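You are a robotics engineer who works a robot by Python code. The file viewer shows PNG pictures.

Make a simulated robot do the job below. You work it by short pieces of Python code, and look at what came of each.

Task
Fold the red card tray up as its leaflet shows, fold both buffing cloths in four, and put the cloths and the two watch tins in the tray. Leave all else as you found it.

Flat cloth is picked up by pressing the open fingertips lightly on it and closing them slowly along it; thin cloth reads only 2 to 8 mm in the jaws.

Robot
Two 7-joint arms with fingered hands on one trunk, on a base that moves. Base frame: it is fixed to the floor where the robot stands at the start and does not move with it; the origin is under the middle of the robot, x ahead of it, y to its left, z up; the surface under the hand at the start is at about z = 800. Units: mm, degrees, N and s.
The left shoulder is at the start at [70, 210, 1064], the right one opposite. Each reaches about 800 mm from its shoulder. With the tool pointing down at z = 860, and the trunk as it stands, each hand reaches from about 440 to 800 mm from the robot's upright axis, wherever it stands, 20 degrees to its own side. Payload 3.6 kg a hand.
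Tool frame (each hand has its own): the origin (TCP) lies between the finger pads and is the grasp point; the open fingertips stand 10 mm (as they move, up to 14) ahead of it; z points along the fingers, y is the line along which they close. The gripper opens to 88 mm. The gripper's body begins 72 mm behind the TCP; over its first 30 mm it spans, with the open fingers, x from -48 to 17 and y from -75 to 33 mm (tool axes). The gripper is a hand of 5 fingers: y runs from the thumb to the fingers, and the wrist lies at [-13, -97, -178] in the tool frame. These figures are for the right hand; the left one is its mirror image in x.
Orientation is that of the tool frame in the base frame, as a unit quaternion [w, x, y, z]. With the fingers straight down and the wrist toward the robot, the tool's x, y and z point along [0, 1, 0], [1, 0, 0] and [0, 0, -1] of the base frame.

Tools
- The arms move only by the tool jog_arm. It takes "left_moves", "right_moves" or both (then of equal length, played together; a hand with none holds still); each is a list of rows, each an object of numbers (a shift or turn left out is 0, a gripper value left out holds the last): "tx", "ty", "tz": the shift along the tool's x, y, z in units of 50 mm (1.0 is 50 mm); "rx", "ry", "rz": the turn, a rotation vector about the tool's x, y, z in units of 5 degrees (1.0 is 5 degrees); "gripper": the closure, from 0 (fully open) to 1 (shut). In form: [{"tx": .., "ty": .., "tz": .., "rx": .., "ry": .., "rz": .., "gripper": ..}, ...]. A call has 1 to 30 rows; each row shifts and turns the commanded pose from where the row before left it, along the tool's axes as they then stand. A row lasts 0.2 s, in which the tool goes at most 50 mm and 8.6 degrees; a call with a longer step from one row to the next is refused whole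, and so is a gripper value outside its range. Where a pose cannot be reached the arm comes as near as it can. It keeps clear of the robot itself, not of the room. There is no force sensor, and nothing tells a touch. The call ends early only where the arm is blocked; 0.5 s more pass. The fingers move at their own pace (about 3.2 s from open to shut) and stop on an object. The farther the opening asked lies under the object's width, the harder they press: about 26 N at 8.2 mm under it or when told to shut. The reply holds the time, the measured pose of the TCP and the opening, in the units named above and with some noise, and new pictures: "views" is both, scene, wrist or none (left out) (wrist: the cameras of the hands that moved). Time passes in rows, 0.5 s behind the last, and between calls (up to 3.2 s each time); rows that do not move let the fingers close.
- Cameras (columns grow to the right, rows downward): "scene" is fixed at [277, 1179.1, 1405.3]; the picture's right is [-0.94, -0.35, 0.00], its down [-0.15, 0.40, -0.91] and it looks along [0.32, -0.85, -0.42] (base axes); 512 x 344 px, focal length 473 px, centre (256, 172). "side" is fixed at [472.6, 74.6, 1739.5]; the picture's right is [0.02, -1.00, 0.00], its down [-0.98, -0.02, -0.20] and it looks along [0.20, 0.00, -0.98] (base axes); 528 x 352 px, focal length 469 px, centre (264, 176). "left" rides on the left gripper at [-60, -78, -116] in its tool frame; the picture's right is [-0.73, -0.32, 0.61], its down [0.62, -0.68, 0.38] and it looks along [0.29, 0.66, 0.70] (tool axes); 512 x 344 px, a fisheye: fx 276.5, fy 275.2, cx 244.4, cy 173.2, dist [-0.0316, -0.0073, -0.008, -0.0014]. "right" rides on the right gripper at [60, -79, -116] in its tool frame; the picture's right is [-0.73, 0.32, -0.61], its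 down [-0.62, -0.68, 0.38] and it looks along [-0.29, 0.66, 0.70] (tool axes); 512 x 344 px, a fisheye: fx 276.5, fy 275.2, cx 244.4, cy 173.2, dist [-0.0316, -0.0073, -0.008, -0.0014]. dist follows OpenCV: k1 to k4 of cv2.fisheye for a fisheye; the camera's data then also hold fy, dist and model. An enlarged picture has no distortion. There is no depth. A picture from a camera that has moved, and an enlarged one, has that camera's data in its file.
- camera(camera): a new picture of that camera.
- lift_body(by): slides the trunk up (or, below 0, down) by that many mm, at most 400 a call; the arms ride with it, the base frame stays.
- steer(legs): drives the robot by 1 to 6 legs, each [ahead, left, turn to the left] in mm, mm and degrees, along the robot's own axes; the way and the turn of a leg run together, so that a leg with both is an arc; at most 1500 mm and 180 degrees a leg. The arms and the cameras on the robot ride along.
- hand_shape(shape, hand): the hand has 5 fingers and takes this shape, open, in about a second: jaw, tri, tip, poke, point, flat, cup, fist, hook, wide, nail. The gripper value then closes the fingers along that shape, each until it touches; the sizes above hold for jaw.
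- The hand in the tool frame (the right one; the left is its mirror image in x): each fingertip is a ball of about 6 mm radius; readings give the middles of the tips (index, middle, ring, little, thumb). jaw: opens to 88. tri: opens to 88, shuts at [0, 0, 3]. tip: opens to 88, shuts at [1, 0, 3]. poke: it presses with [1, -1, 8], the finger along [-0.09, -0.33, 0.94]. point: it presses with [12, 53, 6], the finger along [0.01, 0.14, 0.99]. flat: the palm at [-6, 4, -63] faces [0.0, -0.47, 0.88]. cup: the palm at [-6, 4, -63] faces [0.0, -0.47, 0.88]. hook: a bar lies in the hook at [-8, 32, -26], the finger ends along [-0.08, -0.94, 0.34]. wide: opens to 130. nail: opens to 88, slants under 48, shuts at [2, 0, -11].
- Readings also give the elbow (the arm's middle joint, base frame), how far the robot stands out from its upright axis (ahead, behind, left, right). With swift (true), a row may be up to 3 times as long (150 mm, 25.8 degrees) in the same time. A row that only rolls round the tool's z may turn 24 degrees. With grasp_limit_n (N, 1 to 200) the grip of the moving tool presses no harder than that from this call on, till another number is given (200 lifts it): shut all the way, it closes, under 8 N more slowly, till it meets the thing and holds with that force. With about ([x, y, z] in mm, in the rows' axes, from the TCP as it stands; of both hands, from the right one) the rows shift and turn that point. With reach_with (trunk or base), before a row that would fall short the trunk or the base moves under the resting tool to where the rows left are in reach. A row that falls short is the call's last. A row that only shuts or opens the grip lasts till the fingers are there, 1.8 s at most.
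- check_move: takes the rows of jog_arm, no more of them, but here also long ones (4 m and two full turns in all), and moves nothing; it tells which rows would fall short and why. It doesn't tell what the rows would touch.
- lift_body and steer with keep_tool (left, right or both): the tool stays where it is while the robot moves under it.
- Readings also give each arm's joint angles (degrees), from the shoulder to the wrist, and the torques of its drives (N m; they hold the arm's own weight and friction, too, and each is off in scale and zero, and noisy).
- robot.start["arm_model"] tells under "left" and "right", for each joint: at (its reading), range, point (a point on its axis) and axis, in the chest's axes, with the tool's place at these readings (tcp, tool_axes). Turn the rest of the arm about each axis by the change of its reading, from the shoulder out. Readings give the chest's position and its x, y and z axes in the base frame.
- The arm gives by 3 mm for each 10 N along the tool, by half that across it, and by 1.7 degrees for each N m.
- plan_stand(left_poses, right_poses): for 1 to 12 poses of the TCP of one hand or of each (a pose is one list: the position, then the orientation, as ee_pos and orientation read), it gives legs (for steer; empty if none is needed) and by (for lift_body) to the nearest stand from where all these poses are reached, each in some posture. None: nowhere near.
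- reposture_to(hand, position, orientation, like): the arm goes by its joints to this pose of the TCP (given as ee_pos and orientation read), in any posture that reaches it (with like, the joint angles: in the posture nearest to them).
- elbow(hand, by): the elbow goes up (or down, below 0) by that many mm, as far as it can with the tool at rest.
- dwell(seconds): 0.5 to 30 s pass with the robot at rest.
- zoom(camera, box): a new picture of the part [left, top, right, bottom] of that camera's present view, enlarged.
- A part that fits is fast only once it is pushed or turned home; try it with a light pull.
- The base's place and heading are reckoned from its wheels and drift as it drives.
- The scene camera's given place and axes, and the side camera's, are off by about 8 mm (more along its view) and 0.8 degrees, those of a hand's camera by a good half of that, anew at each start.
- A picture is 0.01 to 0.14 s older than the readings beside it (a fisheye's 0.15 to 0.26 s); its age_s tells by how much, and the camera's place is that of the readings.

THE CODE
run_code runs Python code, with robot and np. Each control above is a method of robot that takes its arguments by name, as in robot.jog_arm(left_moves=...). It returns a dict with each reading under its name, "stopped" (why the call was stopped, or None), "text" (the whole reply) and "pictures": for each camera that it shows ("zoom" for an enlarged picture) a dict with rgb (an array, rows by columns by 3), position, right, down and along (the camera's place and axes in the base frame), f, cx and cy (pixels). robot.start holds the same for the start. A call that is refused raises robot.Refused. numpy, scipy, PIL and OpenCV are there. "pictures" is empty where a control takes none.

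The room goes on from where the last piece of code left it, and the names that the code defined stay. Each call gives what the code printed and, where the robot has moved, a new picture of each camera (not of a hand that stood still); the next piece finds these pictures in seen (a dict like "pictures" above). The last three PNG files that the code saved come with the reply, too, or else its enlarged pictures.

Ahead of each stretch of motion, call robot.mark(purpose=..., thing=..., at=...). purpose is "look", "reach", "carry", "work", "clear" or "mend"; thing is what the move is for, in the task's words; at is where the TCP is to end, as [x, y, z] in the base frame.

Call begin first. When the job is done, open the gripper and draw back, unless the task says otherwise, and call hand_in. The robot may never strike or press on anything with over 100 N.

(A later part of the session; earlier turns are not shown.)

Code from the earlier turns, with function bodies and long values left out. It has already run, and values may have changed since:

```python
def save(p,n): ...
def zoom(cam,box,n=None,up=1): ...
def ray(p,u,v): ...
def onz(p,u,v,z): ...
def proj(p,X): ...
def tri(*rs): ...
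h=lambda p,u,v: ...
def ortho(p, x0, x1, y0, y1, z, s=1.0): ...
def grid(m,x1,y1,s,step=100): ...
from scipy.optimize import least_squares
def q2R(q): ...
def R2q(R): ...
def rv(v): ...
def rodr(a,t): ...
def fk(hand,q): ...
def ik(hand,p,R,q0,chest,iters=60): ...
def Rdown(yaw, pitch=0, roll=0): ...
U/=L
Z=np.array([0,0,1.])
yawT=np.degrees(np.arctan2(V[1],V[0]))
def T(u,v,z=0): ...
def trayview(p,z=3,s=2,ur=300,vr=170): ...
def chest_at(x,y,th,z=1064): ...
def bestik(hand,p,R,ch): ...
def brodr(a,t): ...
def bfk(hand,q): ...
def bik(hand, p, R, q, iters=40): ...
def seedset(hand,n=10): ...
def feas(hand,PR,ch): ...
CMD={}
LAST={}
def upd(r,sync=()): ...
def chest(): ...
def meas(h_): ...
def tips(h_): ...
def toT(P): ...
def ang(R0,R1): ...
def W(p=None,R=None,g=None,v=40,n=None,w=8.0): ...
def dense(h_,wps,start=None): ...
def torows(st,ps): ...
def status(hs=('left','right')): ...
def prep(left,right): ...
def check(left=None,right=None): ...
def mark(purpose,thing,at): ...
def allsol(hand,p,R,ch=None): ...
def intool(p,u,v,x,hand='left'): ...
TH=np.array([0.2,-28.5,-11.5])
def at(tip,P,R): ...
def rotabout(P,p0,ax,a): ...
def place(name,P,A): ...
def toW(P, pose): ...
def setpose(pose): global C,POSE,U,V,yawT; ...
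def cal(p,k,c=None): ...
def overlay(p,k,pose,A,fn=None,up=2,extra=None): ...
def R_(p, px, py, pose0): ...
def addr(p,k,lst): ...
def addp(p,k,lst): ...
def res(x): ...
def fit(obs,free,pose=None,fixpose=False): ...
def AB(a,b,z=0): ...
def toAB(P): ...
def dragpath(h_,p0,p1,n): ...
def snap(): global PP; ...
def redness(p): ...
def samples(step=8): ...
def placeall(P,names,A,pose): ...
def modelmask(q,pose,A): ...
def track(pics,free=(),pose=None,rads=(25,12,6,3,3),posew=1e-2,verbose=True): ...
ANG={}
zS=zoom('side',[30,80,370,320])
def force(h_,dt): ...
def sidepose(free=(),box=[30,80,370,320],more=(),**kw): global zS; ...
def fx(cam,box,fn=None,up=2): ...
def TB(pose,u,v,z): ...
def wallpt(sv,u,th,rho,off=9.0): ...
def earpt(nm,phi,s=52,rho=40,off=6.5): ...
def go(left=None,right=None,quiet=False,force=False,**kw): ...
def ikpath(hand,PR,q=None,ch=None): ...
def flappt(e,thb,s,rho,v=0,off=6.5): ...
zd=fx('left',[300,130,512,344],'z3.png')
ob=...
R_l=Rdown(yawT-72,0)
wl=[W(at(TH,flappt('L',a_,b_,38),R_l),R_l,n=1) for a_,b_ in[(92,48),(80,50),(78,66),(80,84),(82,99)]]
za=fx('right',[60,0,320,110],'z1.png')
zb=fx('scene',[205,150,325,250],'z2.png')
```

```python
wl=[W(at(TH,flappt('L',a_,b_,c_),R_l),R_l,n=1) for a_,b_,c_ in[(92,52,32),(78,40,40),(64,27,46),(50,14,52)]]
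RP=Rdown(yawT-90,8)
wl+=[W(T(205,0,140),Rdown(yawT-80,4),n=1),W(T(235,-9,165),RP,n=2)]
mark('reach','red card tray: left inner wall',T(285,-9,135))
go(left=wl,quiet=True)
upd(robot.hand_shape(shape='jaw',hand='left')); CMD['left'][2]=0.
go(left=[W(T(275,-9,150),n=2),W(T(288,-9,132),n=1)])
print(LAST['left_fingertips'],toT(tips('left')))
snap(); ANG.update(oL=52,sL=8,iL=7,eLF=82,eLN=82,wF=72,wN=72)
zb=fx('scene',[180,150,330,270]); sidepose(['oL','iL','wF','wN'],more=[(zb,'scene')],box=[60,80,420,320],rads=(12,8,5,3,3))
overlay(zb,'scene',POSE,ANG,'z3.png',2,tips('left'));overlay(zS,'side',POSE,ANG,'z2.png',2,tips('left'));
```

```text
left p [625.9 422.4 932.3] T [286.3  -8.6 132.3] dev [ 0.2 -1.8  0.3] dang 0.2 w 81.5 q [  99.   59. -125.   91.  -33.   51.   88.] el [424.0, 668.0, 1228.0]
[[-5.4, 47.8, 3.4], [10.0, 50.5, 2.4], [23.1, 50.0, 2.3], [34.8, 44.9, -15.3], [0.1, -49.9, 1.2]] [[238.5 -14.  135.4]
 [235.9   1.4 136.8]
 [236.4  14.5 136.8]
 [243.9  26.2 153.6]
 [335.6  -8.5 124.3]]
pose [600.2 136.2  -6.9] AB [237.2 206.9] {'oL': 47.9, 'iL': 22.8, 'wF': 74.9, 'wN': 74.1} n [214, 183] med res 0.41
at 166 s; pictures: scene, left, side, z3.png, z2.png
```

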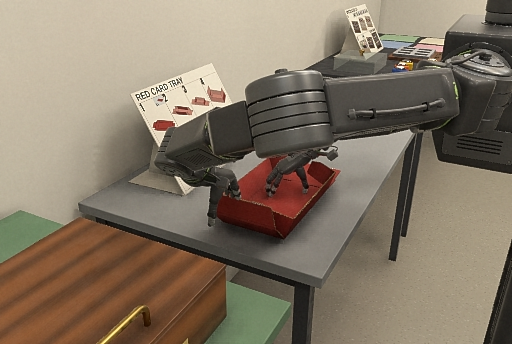

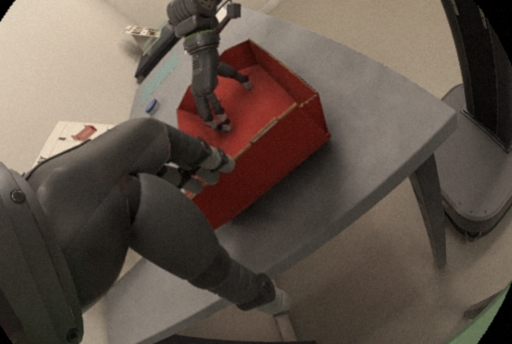

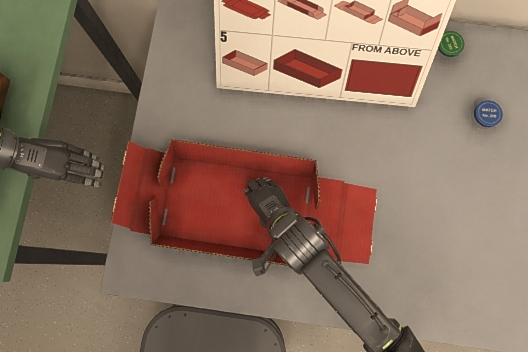

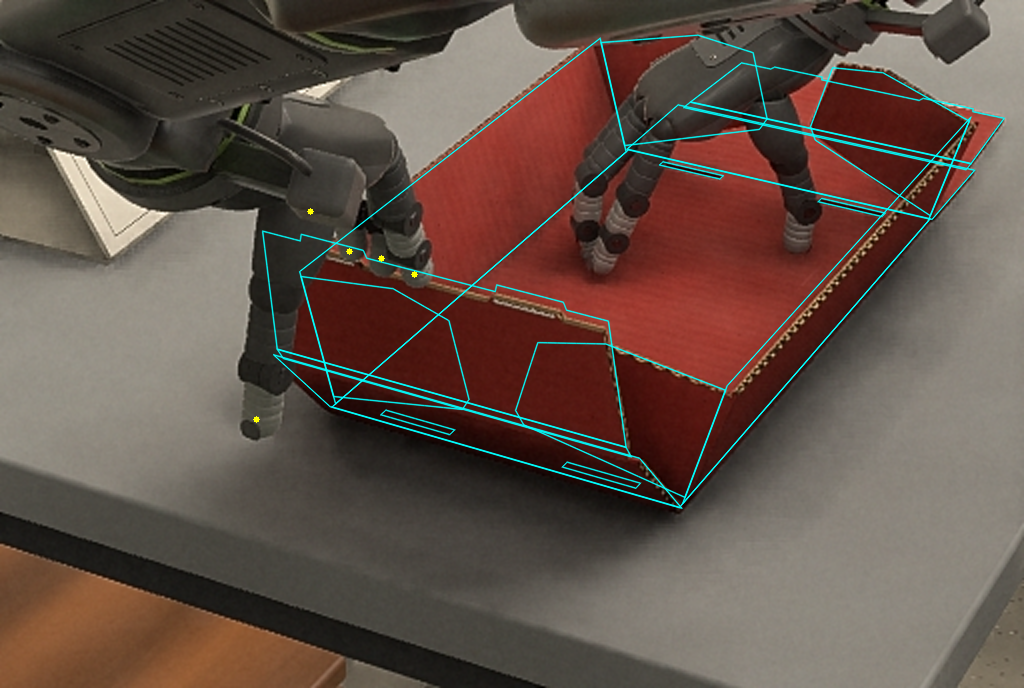

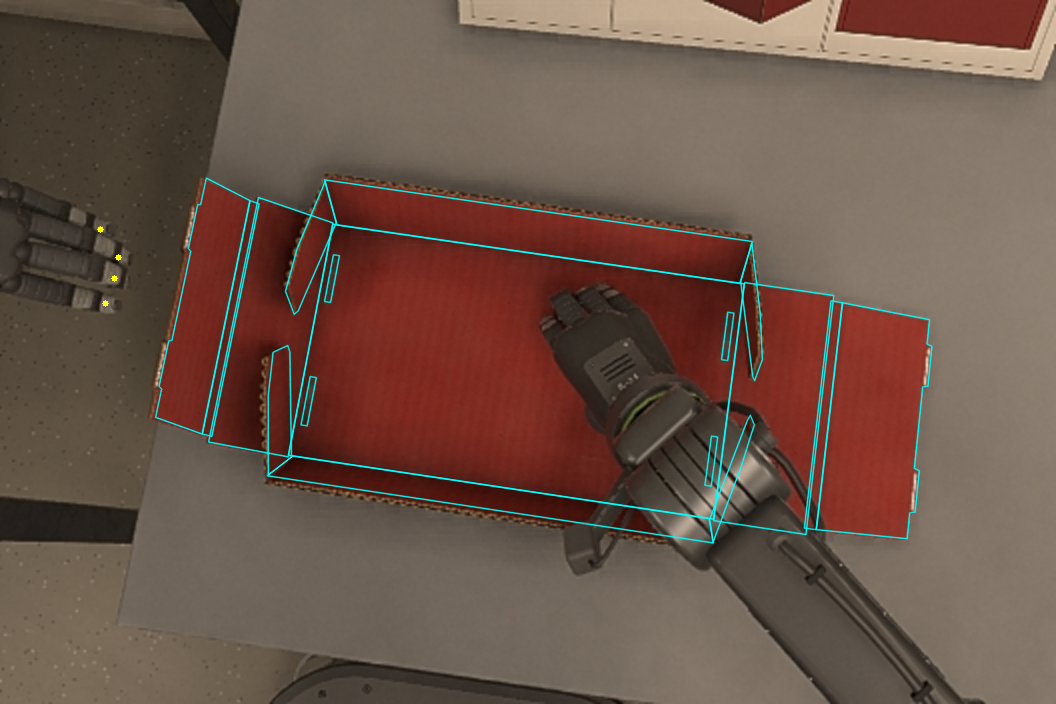

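```python
FL=np.array([9.,50,2.5])
def rollw(e,lst,tip=None,g=None):
    out=[]
    for a_,b_,c_,d_ in lst:
        R_=Rdown(yawT+(-90 if e=='L' else 90),d_); out.append(W(at(FL*[1 if e=='L' else -1,1,1] if tip is None else tip,flappt(e,a_,b_,c_),R_),R_,n=1,g=g))
    return out
RP=Rdown(yawT-90,10)
wl=[W(at(FL,T(224,0,106),RP),RP,n=1)]+rollw('L',[(47,31,48,11),(55,39,48,15),(62,47,48,19),(68,54,48,23),(73,62,47,25),(75,73,46,25),(77,84,45,24),(79,93,44,22),(81,99,43,20)])
print([toT(w['p']+w['R']@FL).round().tolist() for w in wl])
mark('work','red card tray: left inner wall',wl[-1]['p'])
go(left=wl)
print(LAST['left_fingertips'],toT(tips('left')))
snap(); ANG.update(oL=83,sL=50,iL=45,eLF=92,eLN=92,wF=86,wN=86)
za=fx('right',[60,0,320,110],'z1.png'); zb=fx('scene',[205,150,325,250],'z2.png');overlay(zb,'scene',POSE,ANG,'z3.png',2,tips('left'));
```

```text
[[224.0, -0.0, 106.0], [210.0, -0.0, 100.0], [188.0, -0.0, 109.0], [168.0, -0.0, 113.0], [150.0, 0.0, 113.0], [134.0, -0.0, 109.0], [124.0, 0.0, 102.0], [115.0, -0.0, 93.0], [110.0, 0.0, 85.0], [106.0, -0.0, 78.0]]
left p [610.8 289.9 868. ] T [153.9  -8.   68. ] dev [ 0.9 -0.4  4.4] dang 1.1 w 81.5 q [  78.   46. -114.   86.  -19.   38.   76.] el [466.0, 612.0, 1159.0]
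[[-5.4, 47.8, 3.4], [8.8, 51.6, 2.0], [23.1, 50.0, 2.3], [34.8, 44.9, -15.3], [0.1, -49.9, 1.2]] [[108.1 -13.8  81.9]
 [104.9   0.4  84.7]
 [106.2  14.7  83.9]
 [117.2  26.3  98.6]
 [200.   -7.5  49. ]]
at 171 s; pictures: scene, left, side, z1.png, z2.png, z3.png
```

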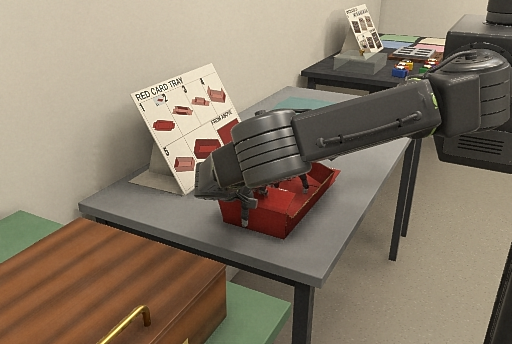

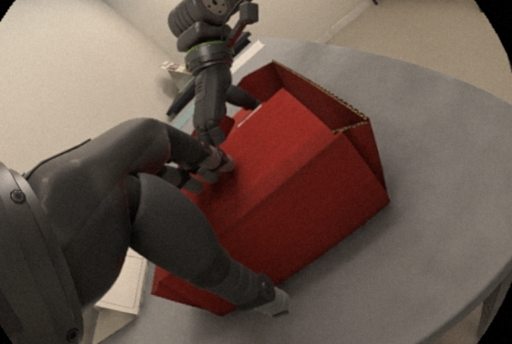

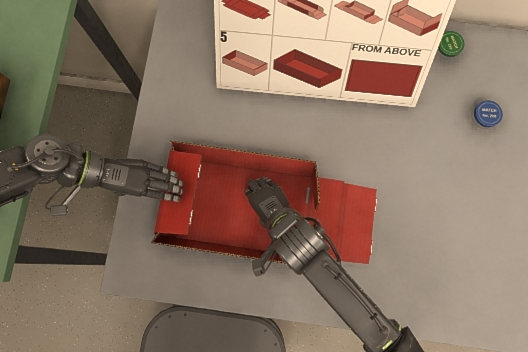

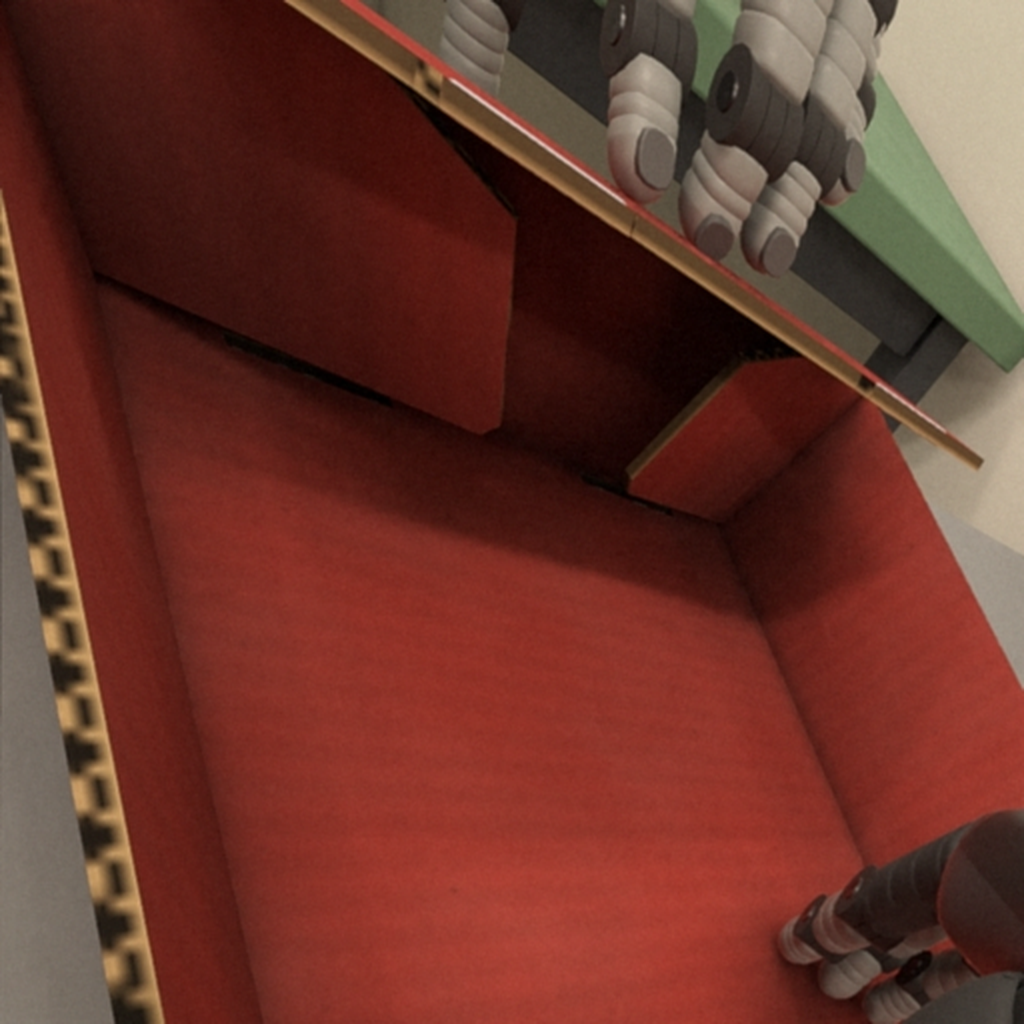

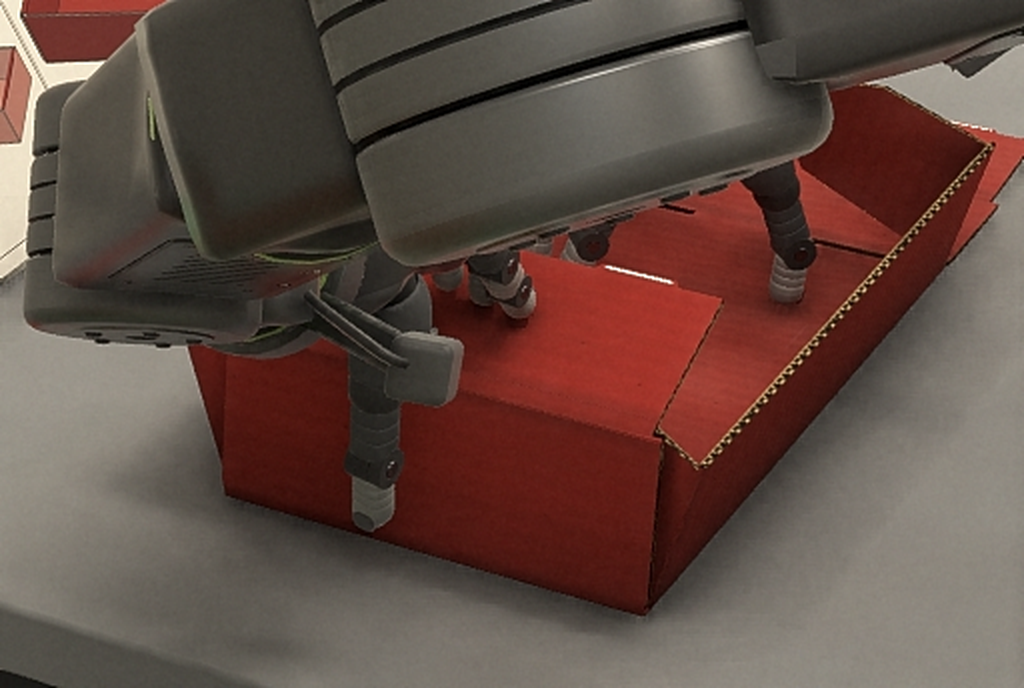

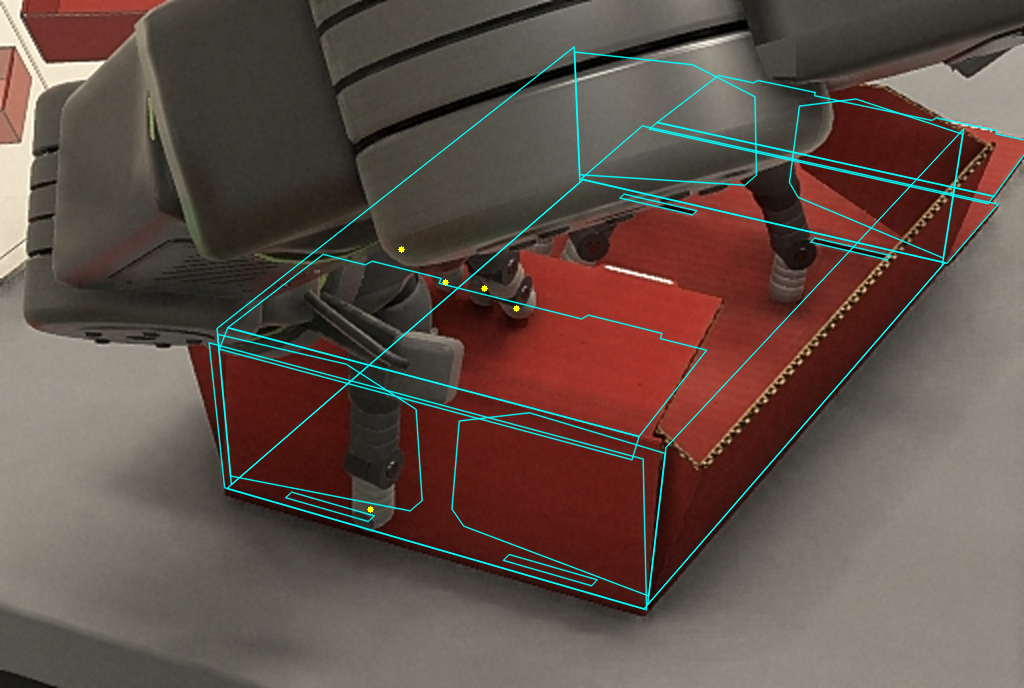

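```python
def fit2(obs,free,e='L',fixpose=True):
    rs=[(ray(cal(p,k),px/2,py/2),n_,np.array([Pf],float)) for p,k,n_,Pf,(px,py) in obs]
    def f(x):
        A=dict(ANG);A.update(zip(free,x[3:]));out=[]
        for (o,d),n_,Pf in rs:
            e_=toW(place(n_,Pf,A),x[:3])[0]-o; out+=list(e_-d*(e_@d))
        return np.r_[out,(x[:3]-POSE)*(1 if fixpose else 1e-3),(A['s'+e]-A['i'+e])*0.03]
    s=least_squares(f,np.r_[POSE,[ANG.get(n_,0) for n_ in free]],loss='soft_l1')
    print('pose',s.x[:3],dict(zip(free,s.x[3:].round(1).tolist())),'res',np.linalg.norm(s.fun[:-4].reshape(-1,3),axis=1))
    ANG.update(zip(free,s.x[3:])); setpose(s.x[:3])
ob=[(zb,'scene','oL',(146,82.5,0),(225,494)),(zb,'scene','oL',(146,-82.5,0),(645,614)),(zb,'scene','oL',(208,-82.5,0),(661,438)),
(zb,'scene','iL',(275.5,-75.3,0),(720,298)),(zb,'scene','wN',(142.5,-143.5,1.5),(701,467)),
(za,'right','eLN',(219,-125.5,3),(513,218)),(za,'right','eLN',(214,-85,3),(483,433)),(za,'right','eLF',(219,90,1.5),(630,478)),(za,'right','eLF',(219,125.5,1.5),(738,364)),(za,'right','iL',(275.5,75.3,3),(977,469))]
ANG.update(oL=96,sL=38,iL=38,eLF=115,eLN=115,wF=75,wN=75)
fit2(ob,['oL','sL','iL','eLF','eLN','wF','wN'])
print('h2',place('sL',[(214.5,0)],ANG),'tip',place('iL',[(275.5,0)],ANG))
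lp=CMD['left'][0]+15*U+1*Z
mark('work','red card tray: left inner wall',lp)
go(left=[W(lp,n=3)])
print(LAST['left_fingertips'],toT(tips('left')))
snap(); ANG.update(oL=85,sL=48,iL=45,eLF=92,eLN=92,wF=84,wN=84)
za=fx('right',[60,0,320,110],'z1.png'); zb=fx('scene',[205,150,325,250],'z2.png');overlay(zb,'scene',POSE,ANG,'z3.png',2,tips('left'));
```

```text
pose [600.2 136.5  -6.8] {'oL': 97.1, 'sL': 18.8, 'iL': 51.8, 'eLF': 118.4, 'eLN': 116.3, 'wF': 75.6, 'wN': 74.9} res [2.1 0.6 1.3 0.7 1.3 0.8 2.4 0.5 0.4 0.2]
h2 [[134.4   0.   70.7]] tip [[74.8  0.  83.7]]
left p [612.6 302.1 867.1] T [165.9  -7.2  67.1] dev [ 1.  -3.1  2.5] dang 0.7 w 82.2 q [  79.   47. -114.   86.  -20.   40.   76.] el [462.0, 618.0, 1160.0]
[[-5.4, 47.8, 3.4], [10.8, 49.9, 3.4], [23.1, 50.0, 2.3], [36.1, 47.7, -15.1], [0.1, -49.9, 1.2]] [[120.  -13.   80.7]
 [117.9   3.2  81.6]
 [118.1  15.5  82.7]
 [126.3  28.5  98.2]
 [212.1  -6.7  48.4]]
at 174 s; pictures: scene, left, side, z1.png, z2.png, z3.png
```

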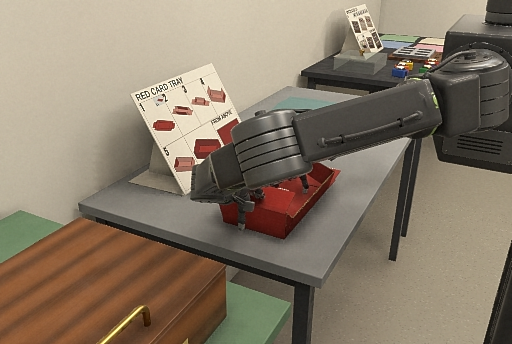

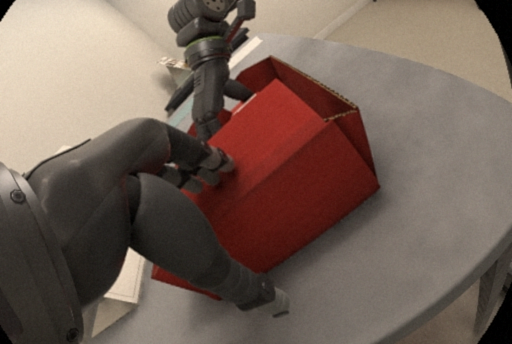

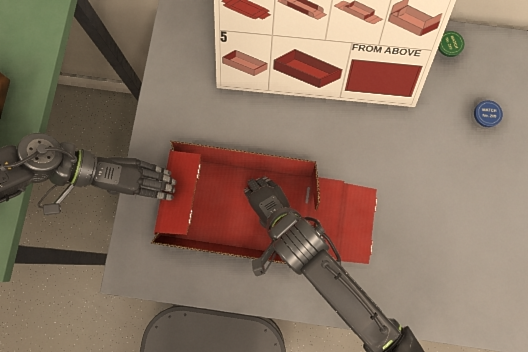

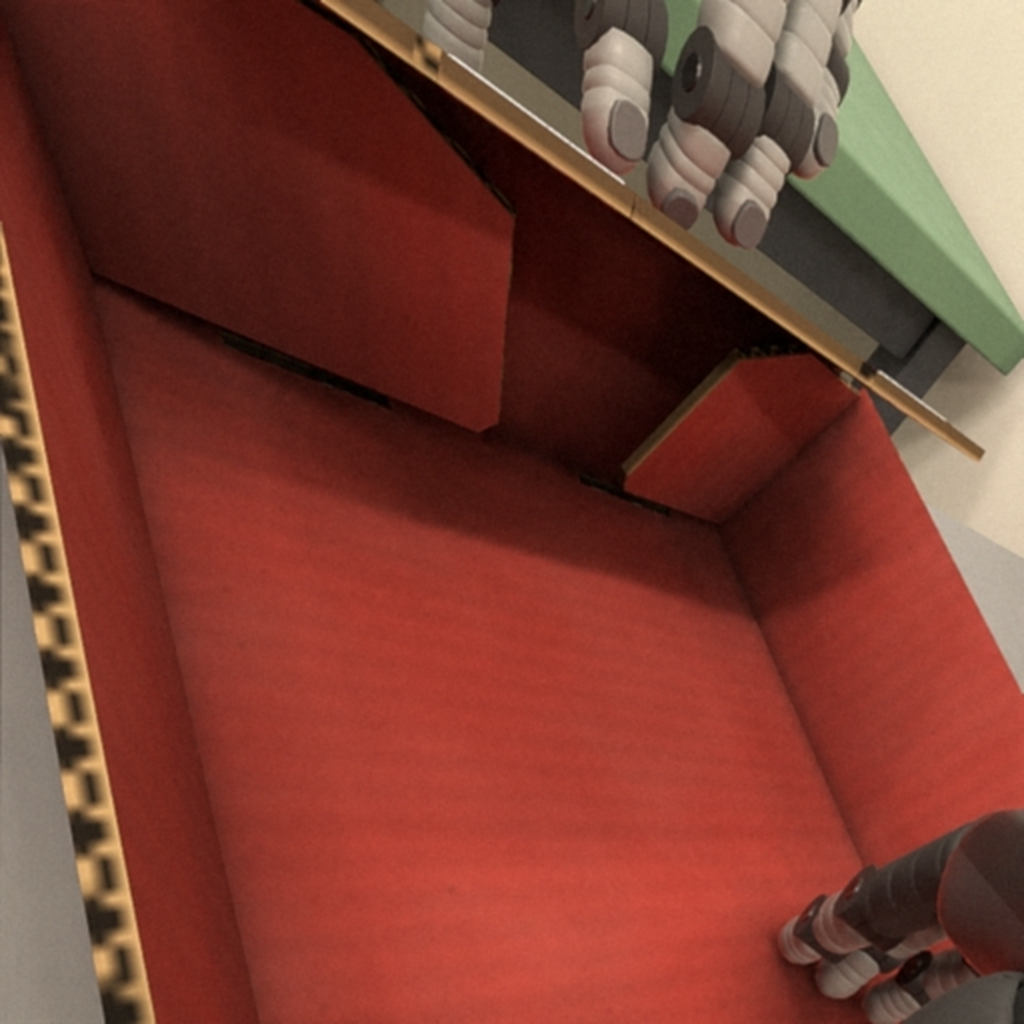

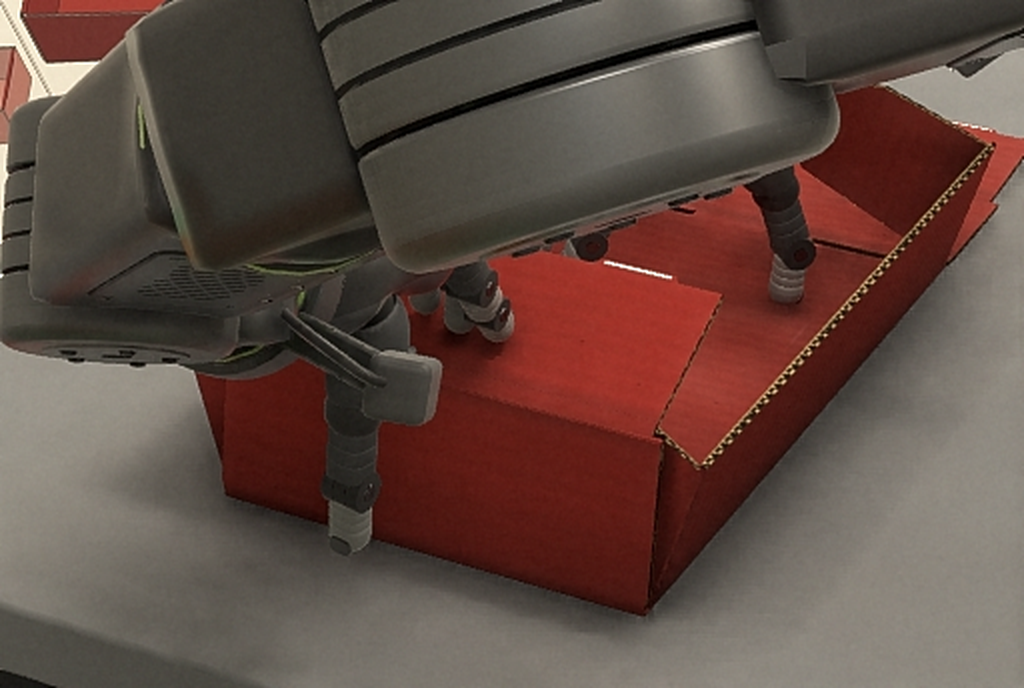

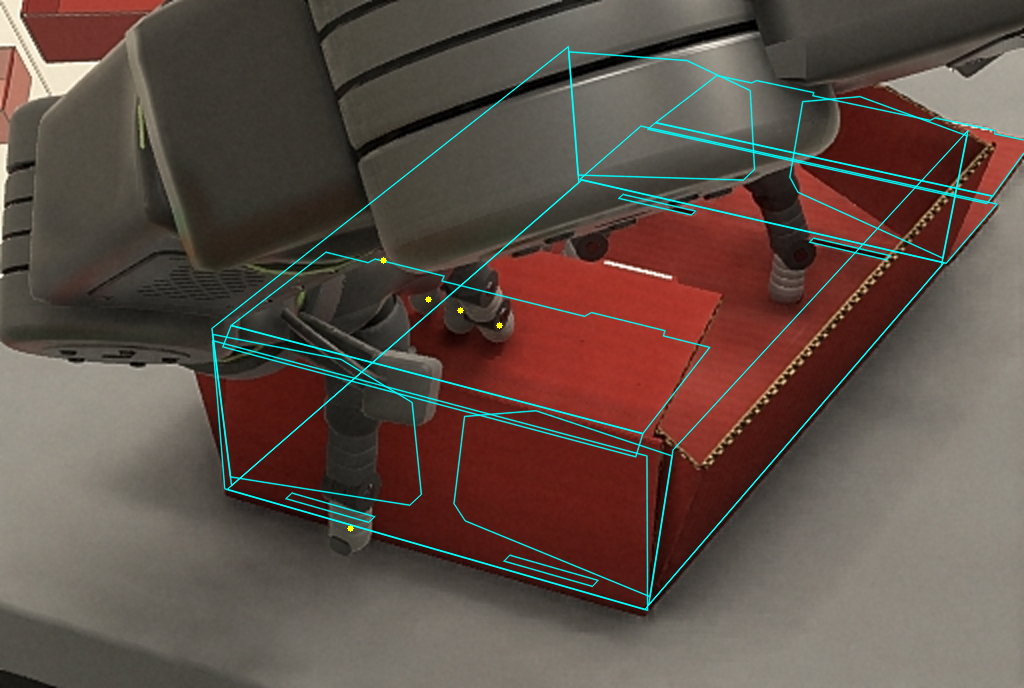

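```python
R_l=Rdown(yawT-90,17)
wl=[W(at(FL,T(u_,0,z_),R_l),R_l,n=1) for u_,z_ in[(104,88),(88,92),(88,84),(89,76),(92,68)]]
mark('work','red card tray: left inner wall',wl[-1]['p'])
go(left=wl)
print(LAST['left_fingertips'],toT(tips('left')))
snap(); ANG.update(oL=90,sL=48,iL=48,eLF=105,eLN=105,wF=85,wN=85)
za=fx('right',[60,0,320,110],'z1.png'); zb=fx('scene',[205,150,325,250],'z2.png');overlay(PP['left'],'left',POSE,ANG,'z3.png',2,tips('left'));
```

```text
left p [609.1 277.  865.4] T [140.5  -7.7  65.4] dev [ 1.2 -0.2  9.6] dang 2.2 w 83.1 q [  80.   44. -115.   87.  -22.   35.   80.] el [473.0, 603.0, 1162.0]
[[-5.4, 52.4, 1.3], [7.6, 54.4, 1.4], [23.4, 51.0, -0.2], [36.1, 47.7, -15.1], [0.1, -49.9, 1.2]] [[ 90.6 -13.4  81.3]
 [ 88.7  -0.4  82. ]
 [ 92.4  15.4  82.6]
 [100.4  27.9  95.7]
 [187.3  -7.4  47.9]]
at 178 s; pictures: scene, left, side, z1.png, z2.png, z3.png
```

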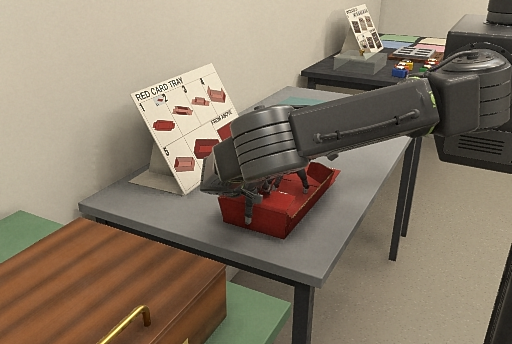

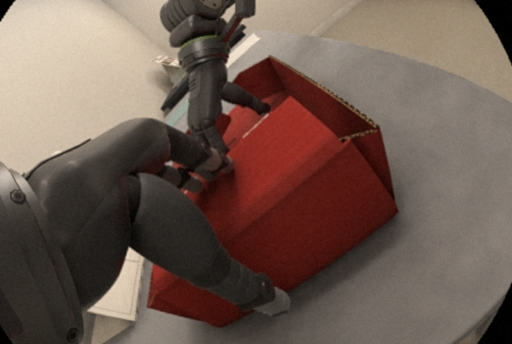

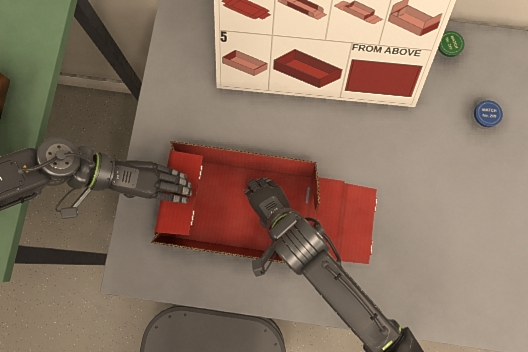

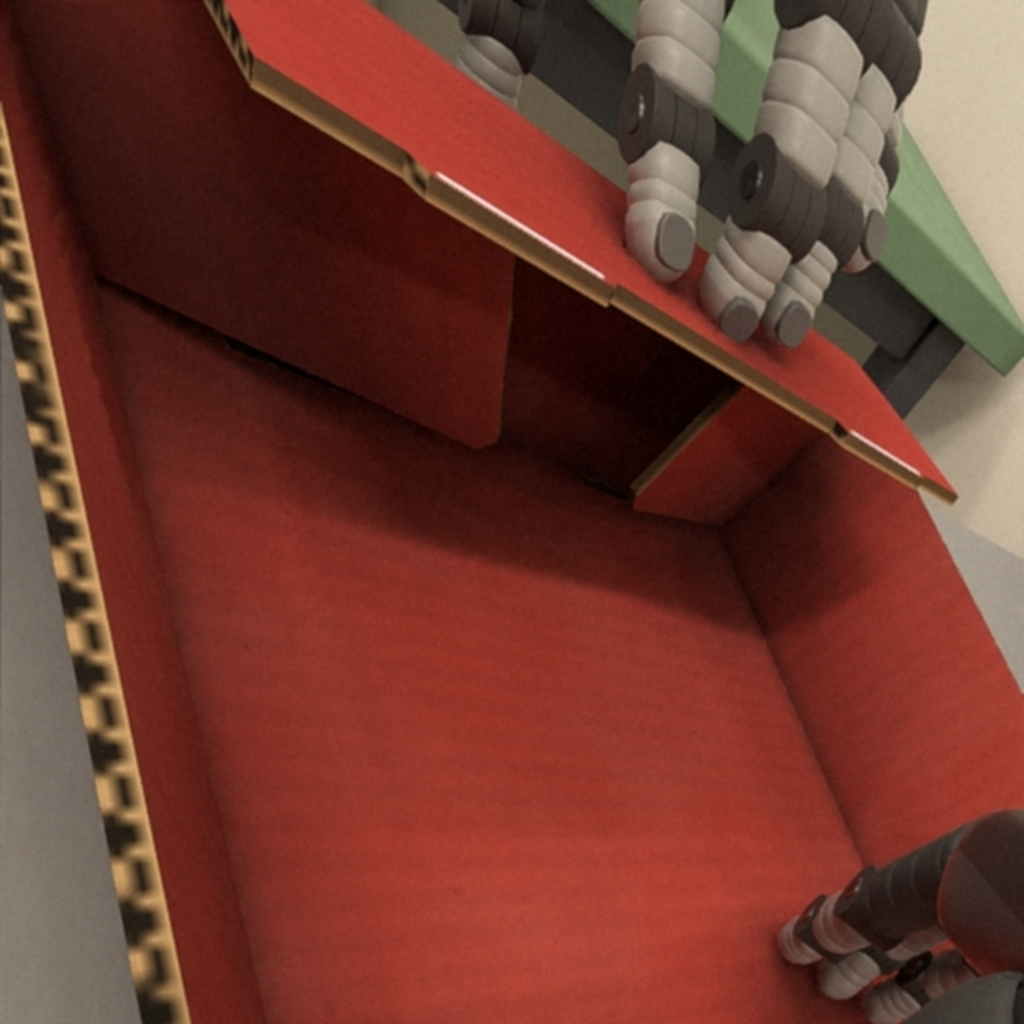

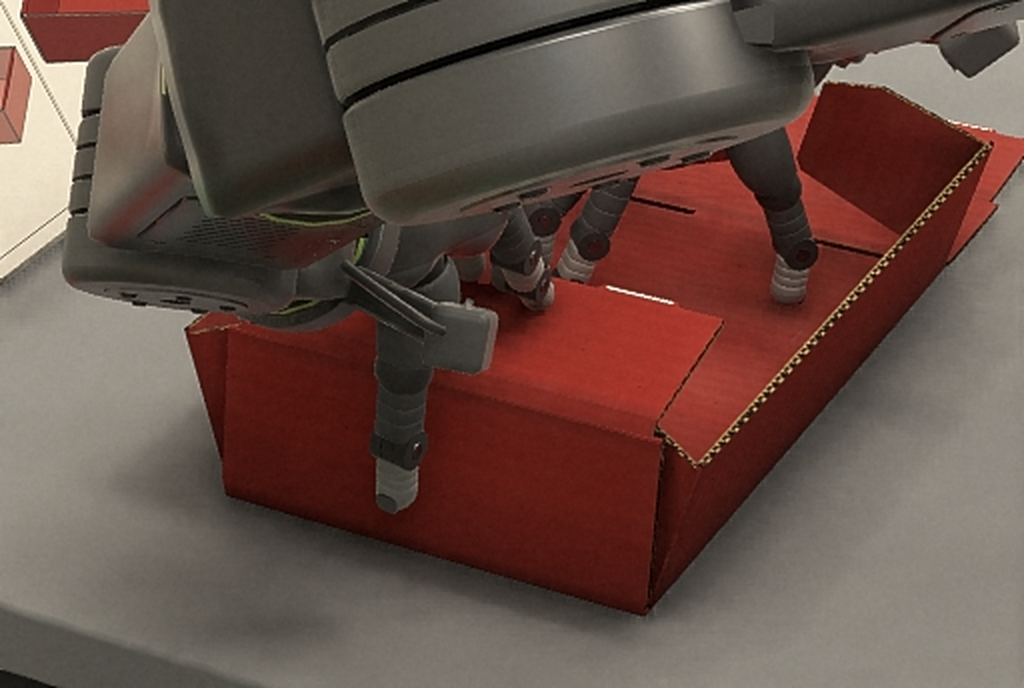

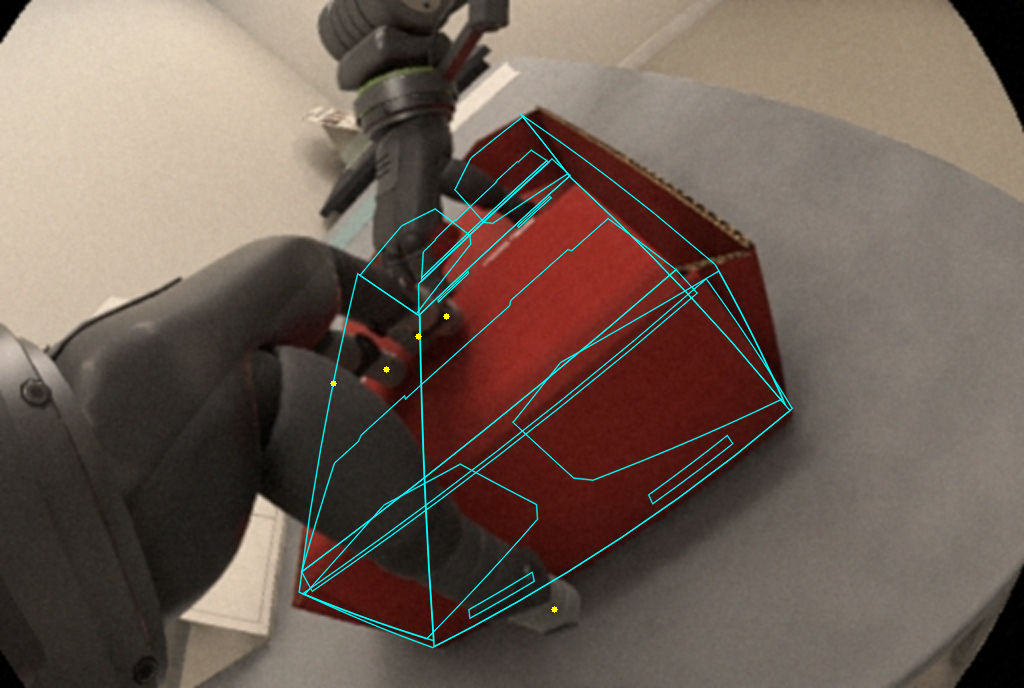

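```python
R_l=Rdown(yawT-90,25)
wl=[W(at(FL,T(91,0,86),Rdown(yawT-90,20)),Rdown(yawT-90,20),n=1),W(at(FL,T(101,0,98),R_l),R_l,n=1),W(at(FL,T(116,0,106),R_l),n=1)]
mark('mend','red card tray: left inner wall',wl[-1]['p'])
go(left=wl)
print(LAST['left_fingertips'],toT(tips('left')))
snap(); ANG.update(oL=80,sL=35,iL=35,eLF=85,eLN=85,wF=76,wN=75)
za=fx('right',[60,0,320,110],'z1.png'); zb=fx('scene',[205,150,325,250],'z2.png');overlay(PP['left'],'left',POSE,ANG,'z3.png',2,tips('left'));
```

```text
left p [611.4 296.8 888. ] T [160.5  -7.8  88. ] dev [ 1.  -2.   0.9] dang 0.3 w 80.3 q [  78.   49. -110.   88.  -18.   41.   75.] el [455.0, 627.0, 1159.0]
[[-4.7, 45.9, 3.3], [8.8, 40.9, 5.1], [23.4, 51.0, -0.2], [36.9, 47.2, -15.7], [0.1, -49.9, 1.2]] [[117.4 -12.5 104.2]
 [121.2   1.  100.5]
 [114.2  15.6 109.6]
 [124.2  29.  122.1]
 [205.3  -7.7  66. ]]
at 182 s; pictures: scene, right, left, side, z1.png, z2.png, z3.png
```

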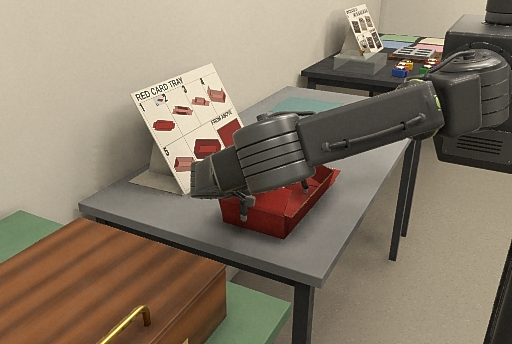

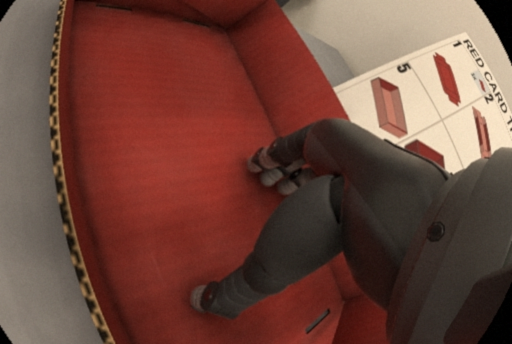

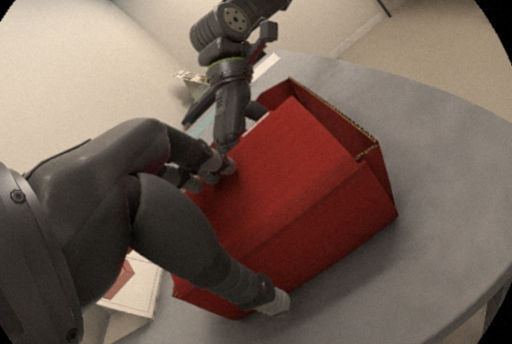

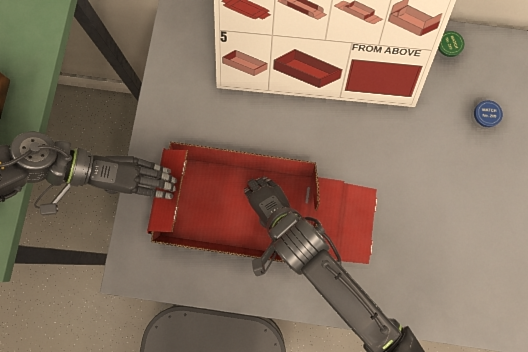

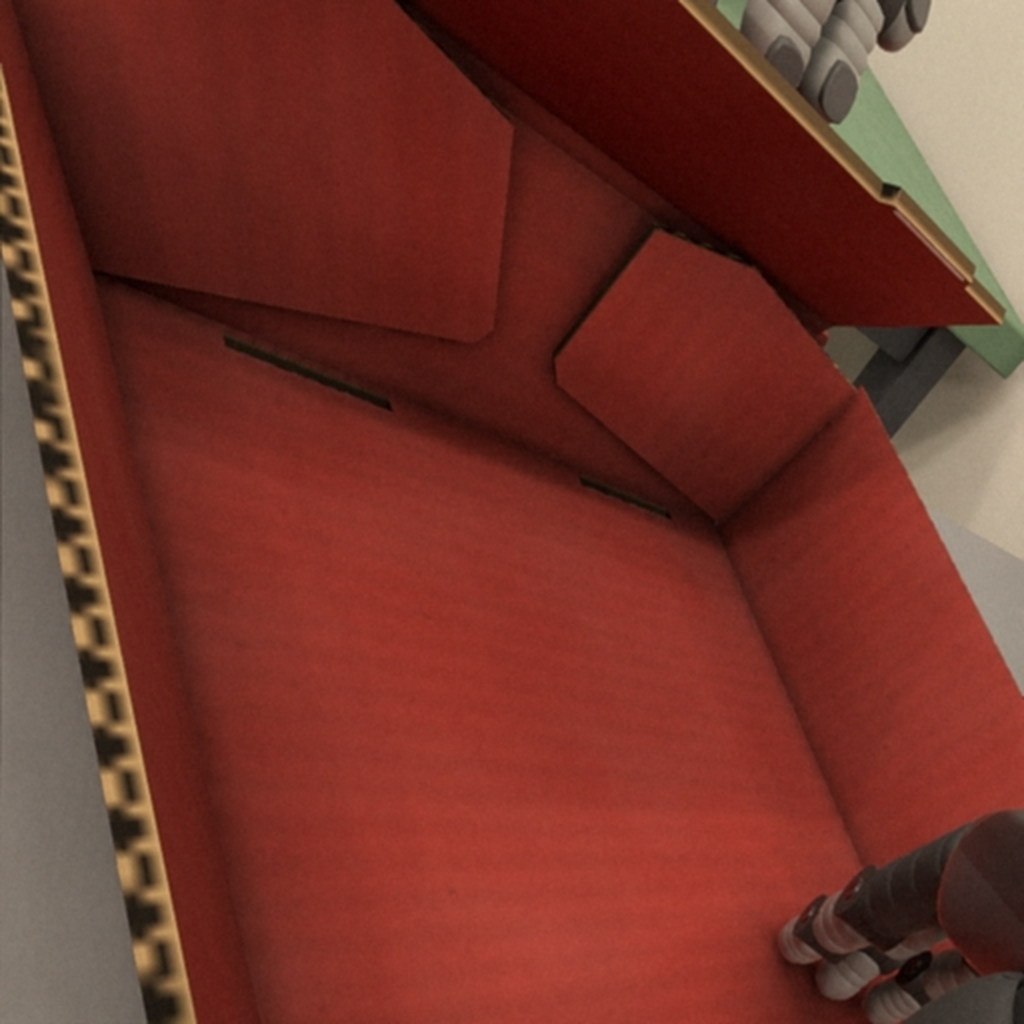

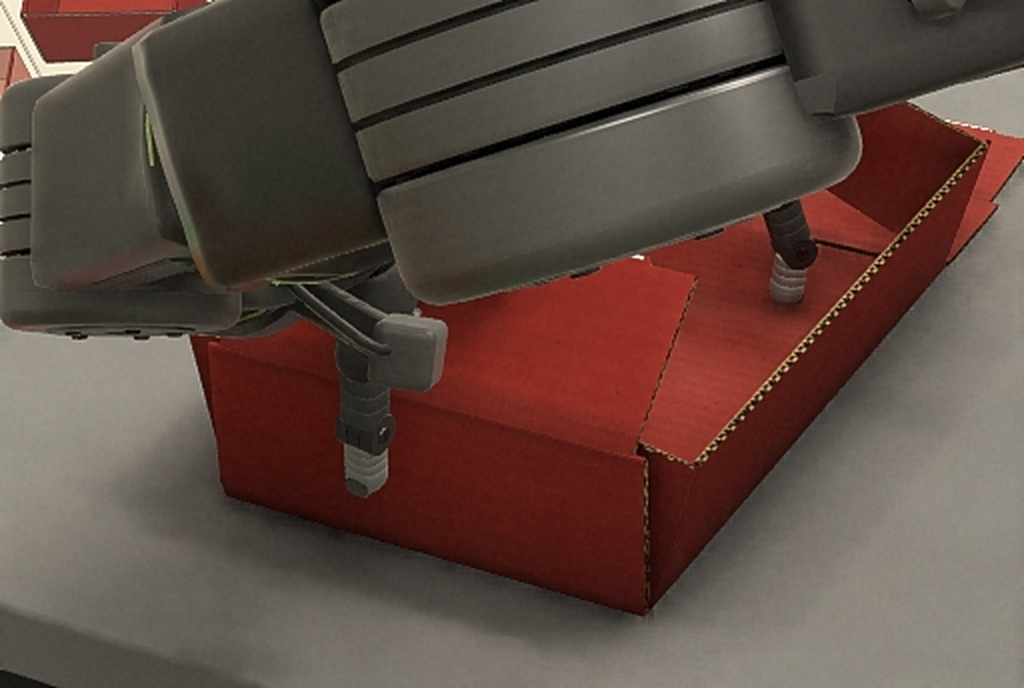

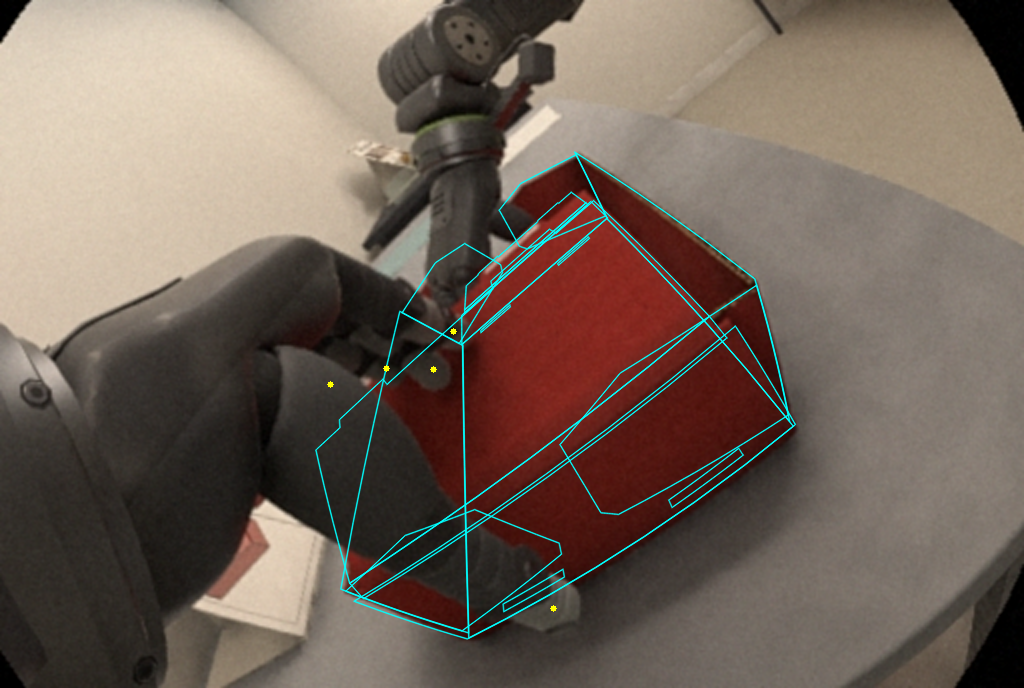

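```python
ob=[(zb,'scene','oL',(146,-82.5,0),(645,614)),(zb,'scene','oL',(208,-82.5,0),(643,458)),(zb,'scene','oL',(208,82.5,0),(209,342)),
(zb,'scene','iL',(275.5,-75.3,0),(694,276)),(zb,'scene','wN',(142.5,-143.5,1.5),(696,465)),
(za,'right','eLN',(219,-125.5,3),(513,126)),(za,'right','eLN',(214,-85,3),(477,342)),(za,'right','eLF',(219,90,3),(556,357)),(za,'right','eLF',(219,125.5,3),(659,229)),(za,'right','iL',(275.5,75.3,3),(996,322)),(za,'right','wF',(142.5,143.5,3),(859,390))]
fit2(ob,['oL','sL','iL','eLF','eLN','wF','wN'])
h2=place('sL',[(214.5,0)],ANG)[0]; tp_=place('iL',[(275.5,0)],ANG)[0]; print('h2',h2,'tip',tp_, 'rho',(toT(tips('left'))[:3]-h2)@(tp_-h2)/61)
wl=[W(at(FL,T(u_,0,z_),R_l),R_l,n=1) for u_,z_ in[(107,97),(101,87),(98,78),(98,72)]]
mark('work','red card tray: left inner wall',wl[-1]['p'])
go(left=wl)
print(LAST['left_fingertips'],toT(tips('left')))
snap(); ANG.update(oL=86,sL=45,iL=50,eLF=90,eLN=90,wF=80,wN=80)
za=fx('right',[60,0,320,110],'z1.png'); zb=fx('scene',[205,150,325,250],'z2.png');overlay(PP['left'],'left',POSE,ANG,'z3.png',2,tips('left'));
```

```text
pose [600.2 136.8  -6.9] {'oL': 86.0, 'sL': -4.4, 'iL': 66.9, 'eLF': 89.4, 'eLN': 91.4, 'wF': 76.3, 'wN': 75.5} res [0.9 0.4 0.3 0.3 1.6 0.4 1.6 1.1 0.8 1.  2.3]
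h2 [150.9   0.   71.8] tip [ 98.9   0.  103.6] rho [45.7 40.5 51.2]
left p [609.4 279.5 856.1] T [142.8  -8.1  56.1] dev [ 0.8 -1.7  3. ] dang 0.5 w 83.1 q [  72.   45. -109.   83.  -17.   40.   72.] el [462.0, 609.0, 1135.0]
[[-5.4, 51.2, 1.9], [8.5, 52.1, 3.1], [23.4, 51.0, -0.2], [36.9, 47.2, -15.7], [0.1, -49.9, 1.2]] [[ 95.7 -13.3  76.4]
 [ 94.5   0.6  75.7]
 [ 97.   15.5  78.3]
 [107.1  28.9  90.7]
 [187.4  -8.1  33.6]]
at 186 s; pictures: scene, right, left, side, z1.png, z2.png, z3.png
```

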